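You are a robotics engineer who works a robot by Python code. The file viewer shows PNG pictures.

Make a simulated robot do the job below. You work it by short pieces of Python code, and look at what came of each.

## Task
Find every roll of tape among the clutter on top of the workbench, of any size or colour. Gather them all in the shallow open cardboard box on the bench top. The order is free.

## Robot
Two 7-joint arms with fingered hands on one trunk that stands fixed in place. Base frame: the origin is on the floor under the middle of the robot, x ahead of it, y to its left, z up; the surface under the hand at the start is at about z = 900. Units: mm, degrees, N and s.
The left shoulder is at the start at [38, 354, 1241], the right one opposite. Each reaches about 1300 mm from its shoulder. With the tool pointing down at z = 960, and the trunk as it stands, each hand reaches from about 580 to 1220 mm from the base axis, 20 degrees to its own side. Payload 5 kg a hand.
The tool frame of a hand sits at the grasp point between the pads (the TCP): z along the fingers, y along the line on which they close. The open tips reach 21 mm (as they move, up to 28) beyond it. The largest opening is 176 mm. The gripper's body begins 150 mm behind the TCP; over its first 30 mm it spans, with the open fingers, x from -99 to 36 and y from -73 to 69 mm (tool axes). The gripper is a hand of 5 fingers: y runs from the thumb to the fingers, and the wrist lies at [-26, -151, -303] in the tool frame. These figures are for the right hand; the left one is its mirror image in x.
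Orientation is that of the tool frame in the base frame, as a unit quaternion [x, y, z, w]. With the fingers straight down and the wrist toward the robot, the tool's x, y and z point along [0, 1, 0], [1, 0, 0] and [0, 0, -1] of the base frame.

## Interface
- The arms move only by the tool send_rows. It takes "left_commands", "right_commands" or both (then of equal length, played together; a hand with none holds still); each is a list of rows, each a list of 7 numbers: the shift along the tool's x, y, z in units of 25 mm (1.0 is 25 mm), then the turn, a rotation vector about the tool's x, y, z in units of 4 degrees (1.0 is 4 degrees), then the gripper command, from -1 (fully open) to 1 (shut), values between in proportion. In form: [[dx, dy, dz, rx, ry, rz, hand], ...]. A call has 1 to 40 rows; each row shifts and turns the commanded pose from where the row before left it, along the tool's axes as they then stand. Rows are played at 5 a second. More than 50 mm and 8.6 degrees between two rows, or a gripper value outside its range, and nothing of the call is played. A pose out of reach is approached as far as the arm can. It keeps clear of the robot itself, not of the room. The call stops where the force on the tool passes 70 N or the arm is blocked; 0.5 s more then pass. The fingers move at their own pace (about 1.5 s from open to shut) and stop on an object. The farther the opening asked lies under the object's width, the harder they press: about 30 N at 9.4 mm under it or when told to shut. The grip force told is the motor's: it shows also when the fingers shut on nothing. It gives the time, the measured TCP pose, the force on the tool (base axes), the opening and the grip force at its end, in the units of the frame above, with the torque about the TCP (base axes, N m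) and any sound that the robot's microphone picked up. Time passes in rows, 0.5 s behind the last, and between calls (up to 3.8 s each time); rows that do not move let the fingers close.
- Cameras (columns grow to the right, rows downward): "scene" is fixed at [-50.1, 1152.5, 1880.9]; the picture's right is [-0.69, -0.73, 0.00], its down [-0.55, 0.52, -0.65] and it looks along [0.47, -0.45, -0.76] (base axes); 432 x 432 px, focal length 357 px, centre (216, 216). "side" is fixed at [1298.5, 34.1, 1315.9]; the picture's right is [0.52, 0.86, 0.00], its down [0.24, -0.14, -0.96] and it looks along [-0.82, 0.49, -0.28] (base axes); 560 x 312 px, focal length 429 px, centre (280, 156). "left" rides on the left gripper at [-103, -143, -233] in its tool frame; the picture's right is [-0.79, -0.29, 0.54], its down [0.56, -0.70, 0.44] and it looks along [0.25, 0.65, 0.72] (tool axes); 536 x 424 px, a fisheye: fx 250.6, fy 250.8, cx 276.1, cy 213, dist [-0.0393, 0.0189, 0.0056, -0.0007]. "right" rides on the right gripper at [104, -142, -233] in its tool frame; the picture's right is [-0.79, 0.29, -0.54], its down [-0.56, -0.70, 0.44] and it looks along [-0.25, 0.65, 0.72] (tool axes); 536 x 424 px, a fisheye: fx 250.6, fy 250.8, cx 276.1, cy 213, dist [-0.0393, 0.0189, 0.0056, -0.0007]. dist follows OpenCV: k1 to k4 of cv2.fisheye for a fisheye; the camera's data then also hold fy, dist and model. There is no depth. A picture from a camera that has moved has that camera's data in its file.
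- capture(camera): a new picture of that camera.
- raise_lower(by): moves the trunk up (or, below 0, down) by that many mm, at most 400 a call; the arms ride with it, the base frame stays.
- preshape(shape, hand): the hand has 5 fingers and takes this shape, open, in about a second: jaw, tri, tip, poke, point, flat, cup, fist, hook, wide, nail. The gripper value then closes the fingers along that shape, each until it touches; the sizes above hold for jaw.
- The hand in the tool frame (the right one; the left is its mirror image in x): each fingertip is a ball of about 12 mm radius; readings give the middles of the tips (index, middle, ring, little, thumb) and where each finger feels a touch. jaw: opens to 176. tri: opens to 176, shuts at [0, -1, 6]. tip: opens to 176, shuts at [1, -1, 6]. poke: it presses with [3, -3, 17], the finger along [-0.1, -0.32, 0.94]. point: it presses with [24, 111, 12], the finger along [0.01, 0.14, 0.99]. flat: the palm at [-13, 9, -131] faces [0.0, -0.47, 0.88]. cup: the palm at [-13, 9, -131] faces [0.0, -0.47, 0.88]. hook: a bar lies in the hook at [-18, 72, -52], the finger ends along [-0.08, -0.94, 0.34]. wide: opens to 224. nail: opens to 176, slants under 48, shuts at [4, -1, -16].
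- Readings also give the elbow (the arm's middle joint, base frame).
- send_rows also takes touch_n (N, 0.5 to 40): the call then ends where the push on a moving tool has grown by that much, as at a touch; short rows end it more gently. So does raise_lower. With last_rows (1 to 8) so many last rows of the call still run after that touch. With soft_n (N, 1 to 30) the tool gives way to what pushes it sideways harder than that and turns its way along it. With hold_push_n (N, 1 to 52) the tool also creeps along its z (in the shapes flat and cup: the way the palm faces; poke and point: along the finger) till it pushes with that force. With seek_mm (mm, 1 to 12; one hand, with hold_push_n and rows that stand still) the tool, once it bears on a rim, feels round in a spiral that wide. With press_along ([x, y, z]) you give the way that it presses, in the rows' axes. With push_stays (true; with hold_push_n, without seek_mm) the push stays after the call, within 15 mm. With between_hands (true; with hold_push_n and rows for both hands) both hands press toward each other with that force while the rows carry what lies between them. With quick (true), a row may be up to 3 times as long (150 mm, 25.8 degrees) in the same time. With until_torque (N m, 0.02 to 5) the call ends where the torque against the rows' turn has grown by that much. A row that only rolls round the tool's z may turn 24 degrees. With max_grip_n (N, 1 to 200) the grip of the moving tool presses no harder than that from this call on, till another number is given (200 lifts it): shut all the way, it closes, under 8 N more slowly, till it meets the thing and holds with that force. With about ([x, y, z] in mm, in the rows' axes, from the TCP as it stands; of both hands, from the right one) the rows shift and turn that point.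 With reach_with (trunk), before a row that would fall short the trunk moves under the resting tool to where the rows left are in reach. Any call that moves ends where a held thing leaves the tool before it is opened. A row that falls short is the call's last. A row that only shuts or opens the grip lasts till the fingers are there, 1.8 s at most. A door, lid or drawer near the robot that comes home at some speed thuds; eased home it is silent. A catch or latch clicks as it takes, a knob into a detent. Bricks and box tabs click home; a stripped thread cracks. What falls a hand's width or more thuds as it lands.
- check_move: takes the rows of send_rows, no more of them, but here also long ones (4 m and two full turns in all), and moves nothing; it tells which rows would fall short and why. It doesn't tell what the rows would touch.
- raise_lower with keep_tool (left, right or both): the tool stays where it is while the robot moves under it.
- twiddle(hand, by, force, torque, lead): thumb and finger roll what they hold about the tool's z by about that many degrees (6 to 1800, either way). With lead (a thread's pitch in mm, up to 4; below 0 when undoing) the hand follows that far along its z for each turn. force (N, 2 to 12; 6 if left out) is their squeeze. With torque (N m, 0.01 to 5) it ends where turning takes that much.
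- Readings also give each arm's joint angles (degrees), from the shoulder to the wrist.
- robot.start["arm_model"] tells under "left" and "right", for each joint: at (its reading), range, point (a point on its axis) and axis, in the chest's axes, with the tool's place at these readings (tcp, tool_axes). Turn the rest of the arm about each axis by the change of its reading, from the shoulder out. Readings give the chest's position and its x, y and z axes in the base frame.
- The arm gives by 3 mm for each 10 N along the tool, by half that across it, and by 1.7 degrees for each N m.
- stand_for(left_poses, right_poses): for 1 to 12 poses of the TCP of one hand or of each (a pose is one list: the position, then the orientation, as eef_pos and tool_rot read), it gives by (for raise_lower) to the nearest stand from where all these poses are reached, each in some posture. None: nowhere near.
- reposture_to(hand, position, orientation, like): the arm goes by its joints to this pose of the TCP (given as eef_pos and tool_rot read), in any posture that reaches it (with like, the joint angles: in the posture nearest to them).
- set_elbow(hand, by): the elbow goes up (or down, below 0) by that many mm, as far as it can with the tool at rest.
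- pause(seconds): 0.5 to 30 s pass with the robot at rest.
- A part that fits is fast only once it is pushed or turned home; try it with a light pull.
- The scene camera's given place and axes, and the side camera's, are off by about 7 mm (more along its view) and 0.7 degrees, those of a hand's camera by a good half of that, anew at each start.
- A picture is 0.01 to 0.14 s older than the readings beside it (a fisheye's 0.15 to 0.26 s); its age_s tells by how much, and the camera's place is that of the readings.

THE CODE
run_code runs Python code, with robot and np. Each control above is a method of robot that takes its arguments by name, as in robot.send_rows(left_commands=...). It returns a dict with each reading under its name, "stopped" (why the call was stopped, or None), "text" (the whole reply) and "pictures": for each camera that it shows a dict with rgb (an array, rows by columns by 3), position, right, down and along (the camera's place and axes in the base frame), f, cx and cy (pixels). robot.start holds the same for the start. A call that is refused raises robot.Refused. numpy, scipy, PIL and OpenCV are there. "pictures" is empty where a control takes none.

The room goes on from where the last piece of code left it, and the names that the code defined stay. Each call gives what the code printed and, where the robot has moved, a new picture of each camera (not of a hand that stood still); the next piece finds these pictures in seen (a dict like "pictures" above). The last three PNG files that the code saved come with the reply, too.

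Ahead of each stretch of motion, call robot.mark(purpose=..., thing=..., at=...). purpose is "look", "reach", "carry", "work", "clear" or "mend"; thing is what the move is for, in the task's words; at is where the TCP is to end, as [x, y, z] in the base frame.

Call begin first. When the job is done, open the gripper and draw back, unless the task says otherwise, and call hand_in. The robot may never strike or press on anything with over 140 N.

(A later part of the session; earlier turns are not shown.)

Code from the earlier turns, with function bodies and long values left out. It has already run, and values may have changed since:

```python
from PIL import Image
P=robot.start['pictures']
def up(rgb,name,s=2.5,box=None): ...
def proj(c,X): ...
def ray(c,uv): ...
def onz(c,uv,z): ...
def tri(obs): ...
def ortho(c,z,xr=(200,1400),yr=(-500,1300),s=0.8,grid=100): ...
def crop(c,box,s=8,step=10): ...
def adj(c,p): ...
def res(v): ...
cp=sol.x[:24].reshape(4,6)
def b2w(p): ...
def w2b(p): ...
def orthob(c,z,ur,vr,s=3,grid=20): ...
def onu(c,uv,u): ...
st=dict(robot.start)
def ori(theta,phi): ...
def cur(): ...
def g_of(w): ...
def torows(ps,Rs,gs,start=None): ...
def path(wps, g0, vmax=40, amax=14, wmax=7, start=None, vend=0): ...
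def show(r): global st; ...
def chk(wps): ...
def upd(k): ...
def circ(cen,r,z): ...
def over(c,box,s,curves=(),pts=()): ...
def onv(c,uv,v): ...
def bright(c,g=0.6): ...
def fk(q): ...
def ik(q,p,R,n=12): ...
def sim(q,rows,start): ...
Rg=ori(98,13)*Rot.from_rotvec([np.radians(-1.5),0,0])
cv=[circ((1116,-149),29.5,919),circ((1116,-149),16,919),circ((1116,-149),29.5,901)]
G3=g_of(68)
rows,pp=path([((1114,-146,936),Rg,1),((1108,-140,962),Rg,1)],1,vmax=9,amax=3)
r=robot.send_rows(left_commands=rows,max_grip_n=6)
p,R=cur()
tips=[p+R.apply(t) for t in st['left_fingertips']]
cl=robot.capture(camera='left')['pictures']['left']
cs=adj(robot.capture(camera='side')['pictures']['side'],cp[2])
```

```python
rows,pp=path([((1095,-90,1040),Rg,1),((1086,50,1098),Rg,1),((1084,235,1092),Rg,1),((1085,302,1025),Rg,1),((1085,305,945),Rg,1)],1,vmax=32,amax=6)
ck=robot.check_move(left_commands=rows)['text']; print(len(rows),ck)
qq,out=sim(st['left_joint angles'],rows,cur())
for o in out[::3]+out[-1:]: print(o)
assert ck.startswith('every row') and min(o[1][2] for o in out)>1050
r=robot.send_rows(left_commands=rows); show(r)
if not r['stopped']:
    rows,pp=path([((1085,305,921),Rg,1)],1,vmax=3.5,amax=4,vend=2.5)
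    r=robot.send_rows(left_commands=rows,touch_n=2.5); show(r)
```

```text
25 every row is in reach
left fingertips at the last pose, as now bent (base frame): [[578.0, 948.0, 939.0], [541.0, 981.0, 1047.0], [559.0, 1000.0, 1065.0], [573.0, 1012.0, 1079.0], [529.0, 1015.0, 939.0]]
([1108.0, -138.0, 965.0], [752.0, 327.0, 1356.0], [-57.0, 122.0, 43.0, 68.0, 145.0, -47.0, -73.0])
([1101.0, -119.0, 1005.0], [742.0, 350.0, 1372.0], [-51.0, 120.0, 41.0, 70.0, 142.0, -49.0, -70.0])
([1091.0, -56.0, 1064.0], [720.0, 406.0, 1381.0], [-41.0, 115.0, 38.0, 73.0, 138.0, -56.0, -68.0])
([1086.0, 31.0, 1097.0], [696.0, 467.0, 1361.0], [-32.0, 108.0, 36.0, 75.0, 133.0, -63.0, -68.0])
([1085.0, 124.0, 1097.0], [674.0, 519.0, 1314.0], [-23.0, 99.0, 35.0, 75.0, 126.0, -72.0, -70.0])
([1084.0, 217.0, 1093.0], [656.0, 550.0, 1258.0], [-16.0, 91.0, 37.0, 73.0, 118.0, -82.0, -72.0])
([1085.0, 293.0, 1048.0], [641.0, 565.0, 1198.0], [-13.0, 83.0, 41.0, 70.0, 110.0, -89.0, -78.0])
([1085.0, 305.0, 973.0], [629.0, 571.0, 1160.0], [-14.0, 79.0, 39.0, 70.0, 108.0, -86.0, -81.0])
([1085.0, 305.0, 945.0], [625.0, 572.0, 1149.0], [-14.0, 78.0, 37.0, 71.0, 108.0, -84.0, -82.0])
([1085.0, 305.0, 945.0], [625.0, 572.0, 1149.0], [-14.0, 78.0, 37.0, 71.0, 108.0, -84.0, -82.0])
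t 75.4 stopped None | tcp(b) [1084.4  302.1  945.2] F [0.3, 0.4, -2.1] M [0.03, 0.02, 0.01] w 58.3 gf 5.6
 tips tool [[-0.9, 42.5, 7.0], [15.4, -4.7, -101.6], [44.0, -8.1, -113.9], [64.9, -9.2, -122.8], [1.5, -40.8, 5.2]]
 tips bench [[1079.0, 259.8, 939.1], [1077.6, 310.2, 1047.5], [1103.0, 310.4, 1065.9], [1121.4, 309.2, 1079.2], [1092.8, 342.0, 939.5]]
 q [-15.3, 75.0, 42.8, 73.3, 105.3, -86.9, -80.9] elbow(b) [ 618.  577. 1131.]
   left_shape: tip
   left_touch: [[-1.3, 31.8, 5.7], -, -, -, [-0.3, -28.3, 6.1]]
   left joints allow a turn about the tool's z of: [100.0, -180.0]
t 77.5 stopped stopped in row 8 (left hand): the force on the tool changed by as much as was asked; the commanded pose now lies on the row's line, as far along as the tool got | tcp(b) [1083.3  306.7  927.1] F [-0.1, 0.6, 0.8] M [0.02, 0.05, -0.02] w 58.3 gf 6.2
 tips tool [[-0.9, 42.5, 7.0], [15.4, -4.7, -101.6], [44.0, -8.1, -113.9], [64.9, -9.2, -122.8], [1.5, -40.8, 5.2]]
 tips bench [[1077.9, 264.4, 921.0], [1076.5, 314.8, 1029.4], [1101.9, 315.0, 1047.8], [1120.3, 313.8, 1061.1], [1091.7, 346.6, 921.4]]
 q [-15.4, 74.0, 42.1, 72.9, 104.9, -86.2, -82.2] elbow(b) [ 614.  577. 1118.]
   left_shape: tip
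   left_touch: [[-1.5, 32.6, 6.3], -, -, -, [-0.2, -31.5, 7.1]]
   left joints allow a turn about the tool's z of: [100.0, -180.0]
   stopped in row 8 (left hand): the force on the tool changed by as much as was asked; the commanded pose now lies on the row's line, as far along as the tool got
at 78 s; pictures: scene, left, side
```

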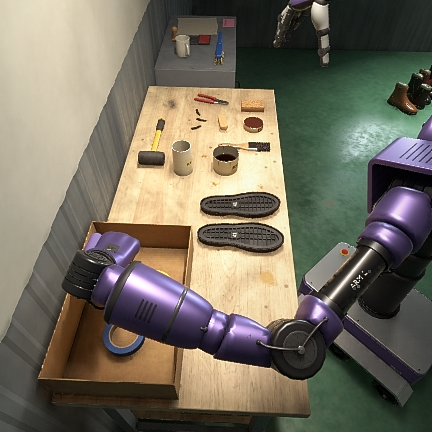

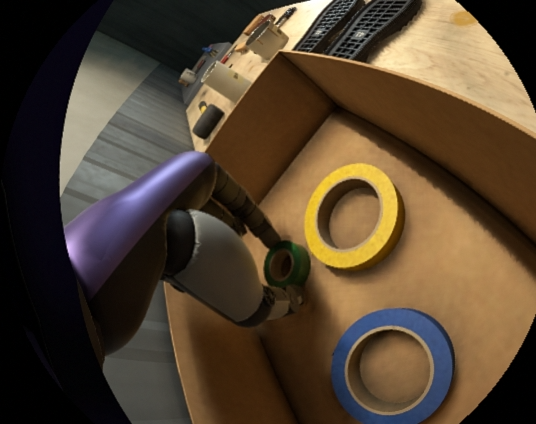

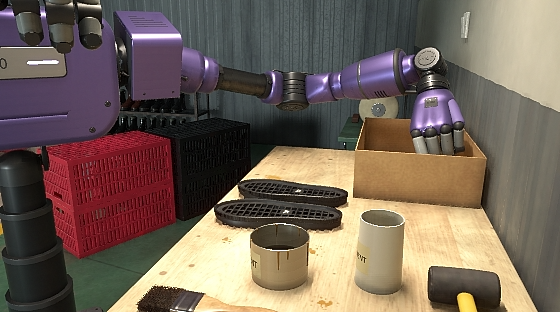

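```python
robot.mark(purpose='clear',thing='green roll of tape',at=b2w((950,130,1170)).round().tolist())
G4=g_of(84)
r=robot.send_rows(left_commands=[[0,0,0,0,0,0,g_of(70)],[0,0,0,0,0,0,G4]]); show(r)
rows,pp=path([((1080,306,1000),Rg,G4),((1045,270,1095),ori(95,10),g_of(110)),((950,130,1170),ori(85,5),-1)],G4,vmax=38,amax=8)
ck=robot.check_move(left_commands=rows)['text']; print(len(rows),ck)
assert ck.startswith('every row')
r=robot.send_rows(left_commands=rows); show(r)
```

```text
t 81.2 stopped None | tcp(b) [1083.9  306.1  927.1] F [-0.2, 0.3, 1.6] M [0.04, 0.06, 0.01] w 86.4 gf 0.1
 tips tool [[-0.3, 54.8, 6.7], [15.1, -7.3, -83.0], [42.3, -13.9, -96.9], [64.3, -14.1, -108.7], [0.5, -58.6, 5.9]]
 tips bench [[1077.3, 251.6, 921.8], [1081.3, 315.8, 1011.2], [1105.4, 319.5, 1030.7], [1124.1, 317.4, 1047.1], [1094.0, 363.7, 920.1]]
 q [-15.4, 74.0, 42.0, 73.1, 104.9, -86.1, -82.0] elbow(b) [ 614.  577. 1118.]
   left_mean force: [0.06, -0.09, 0.72]
   left_shape: tip
   left_touch: [-, -, -, -, [-7.0, -66.1, 21.7]]
   left joints allow a turn about the tool's z of: [100.0, -180.0]
15 every row is in reach
left fingertips at the last pose, as now bent (base frame): [[620.0, 730.0, 1163.0], [577.0, 775.0, 1253.0], [590.0, 799.0, 1270.0], [602.0, 815.0, 1284.0], [533.0, 802.0, 1164.0]]
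t 85.1 stopped None | tcp(b) [ 949.6  130.2 1169.4] F [-0.2, -0.3, 0.6] M [0.02, 0.01, 0.03] w 172.0 gf 0.1
 tips tool [[0.1, 99.2, 5.5], [15.1, -7.3, -83.0], [42.3, -13.9, -96.9], [64.3, -14.1, -108.7], [0.3, -101.4, 3.2]]
 tips bench [[958.5, 31.4, 1164.4], [956.4, 138.5, 1253.4], [981.6, 147.3, 1269.7], [1002.4, 149.3, 1283.4], [941.6, 231.3, 1165.8]]
 q [-7.6, 85.3, 46.2, 97.2, 106.3, -90.0, -32.2] elbow(b) [ 645.  560. 1217.]
   left_shape: tip
   left joints allow a turn about the tool's z of: [130.0, -220.0]
at 85 s; pictures: scene, left, side
```

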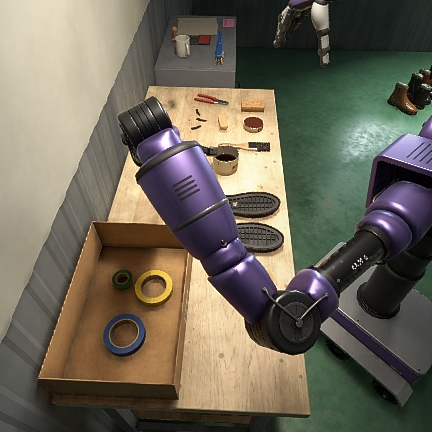

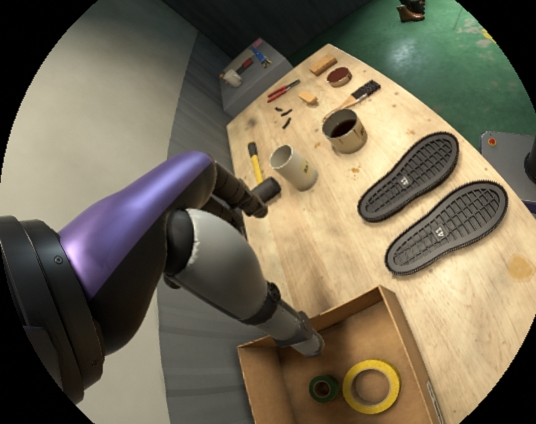

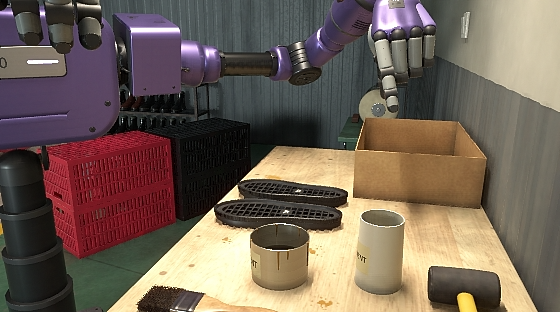

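```python
cr=robot.capture(camera='right')['pictures']['right']; cs=robot.capture(camera='side')['pictures']['side']
Image.fromarray(np.vstack([crop(P['right'],(0,100,320,350),3,40),crop(cr,(0,100,320,350),3,40)])).save('a.png')
Image.fromarray(np.vstack([crop(P['side'],(100,100,560,312),2.5,40),crop(cs,(100,100,560,312),2.5,40)])).save('b.png')
Image.fromarray(crop(seen['left'],(220,30,420,200),6,40)).save('c.png')
```

```text
at 85 s; pictures: a.png, b.png, c.png
```

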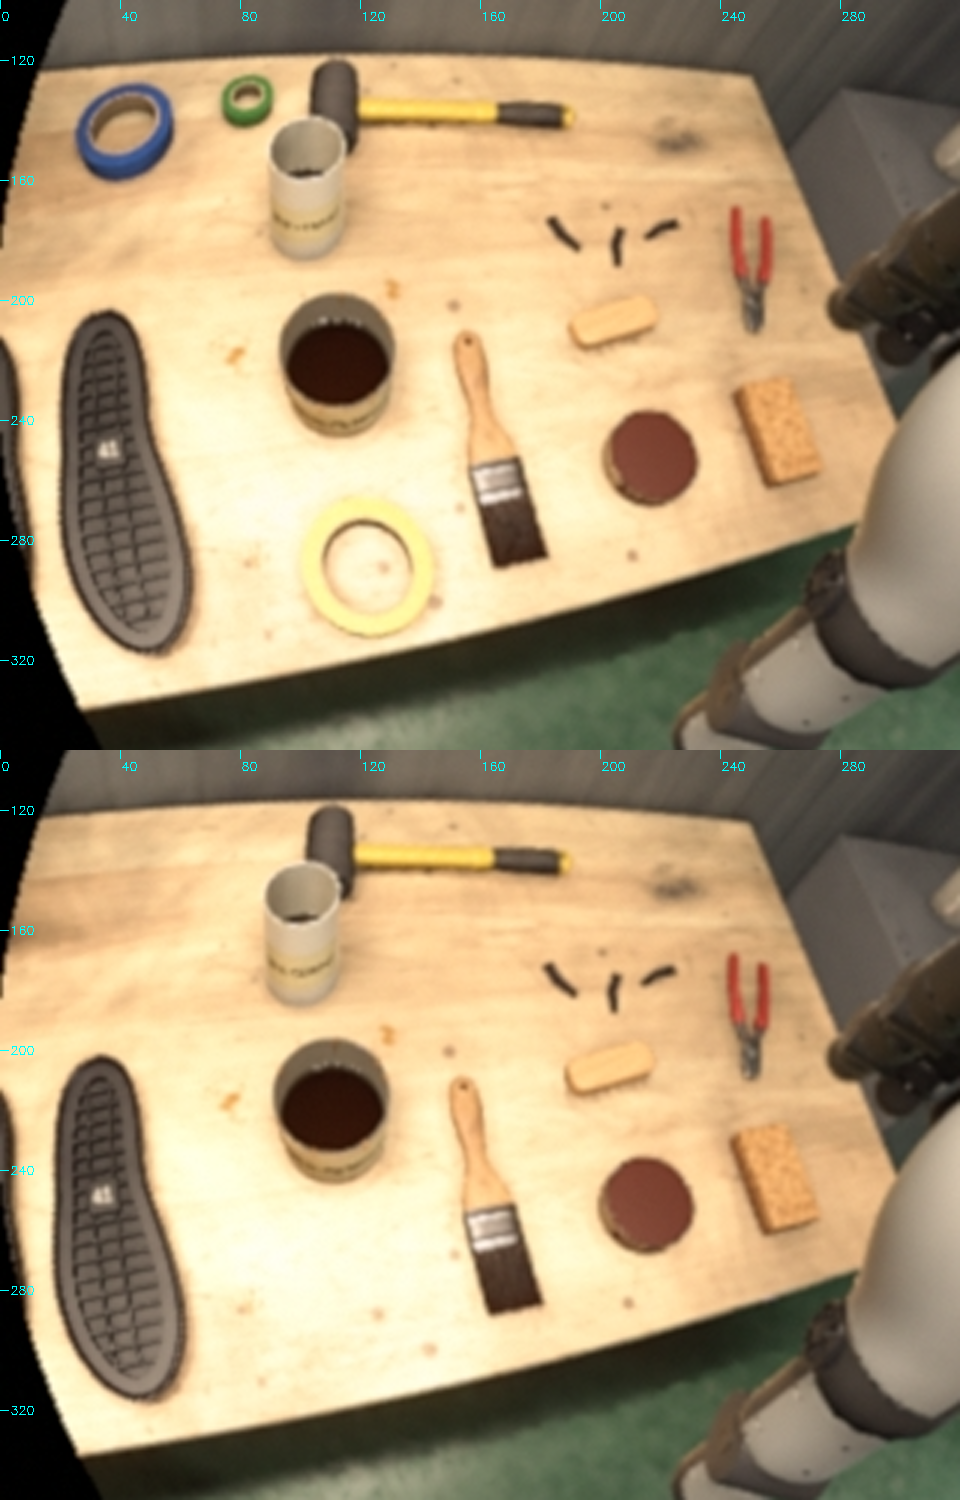

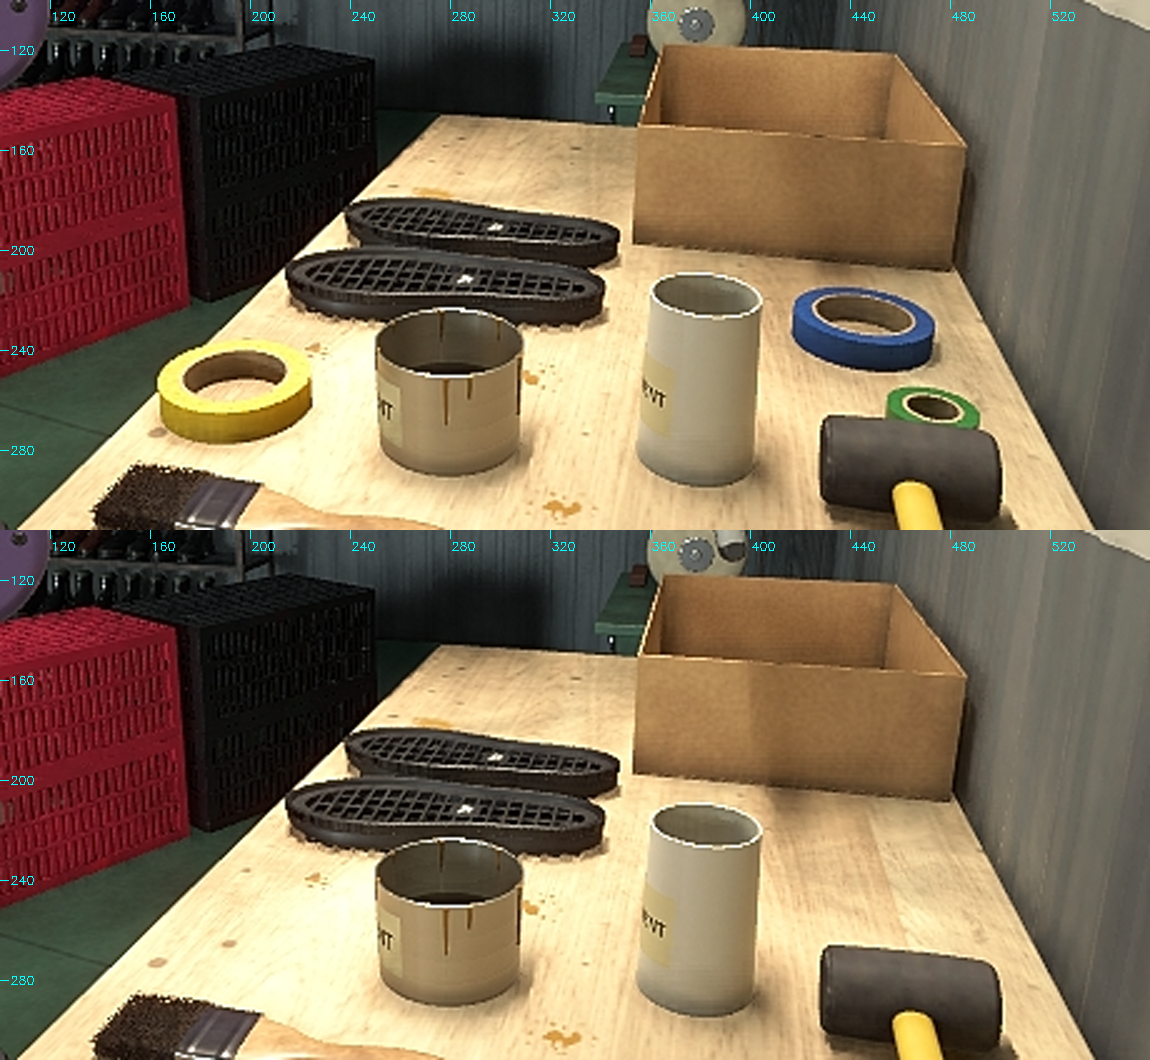

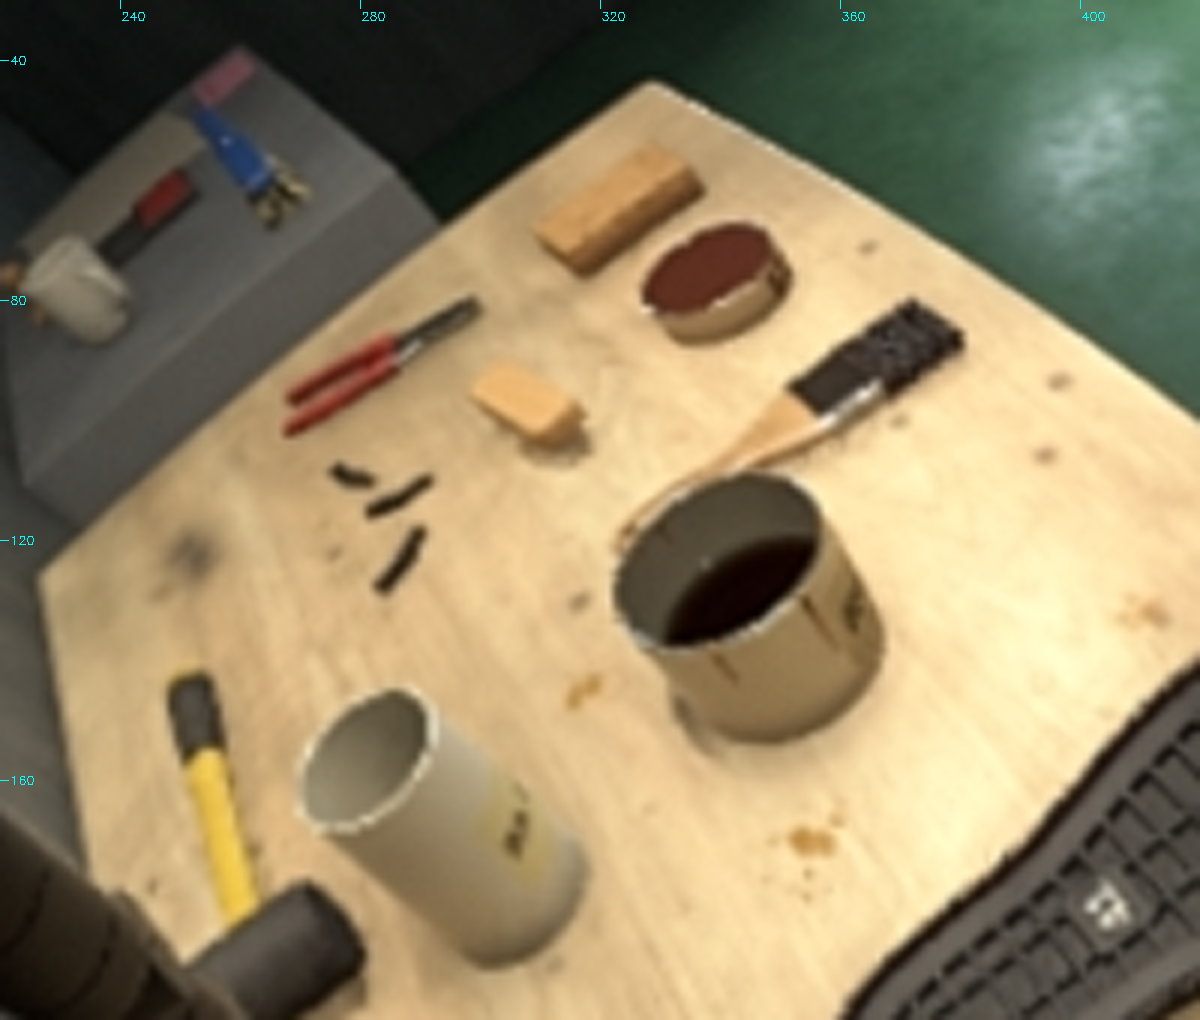

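Request:
hand_in()

```text
Handed in.
```

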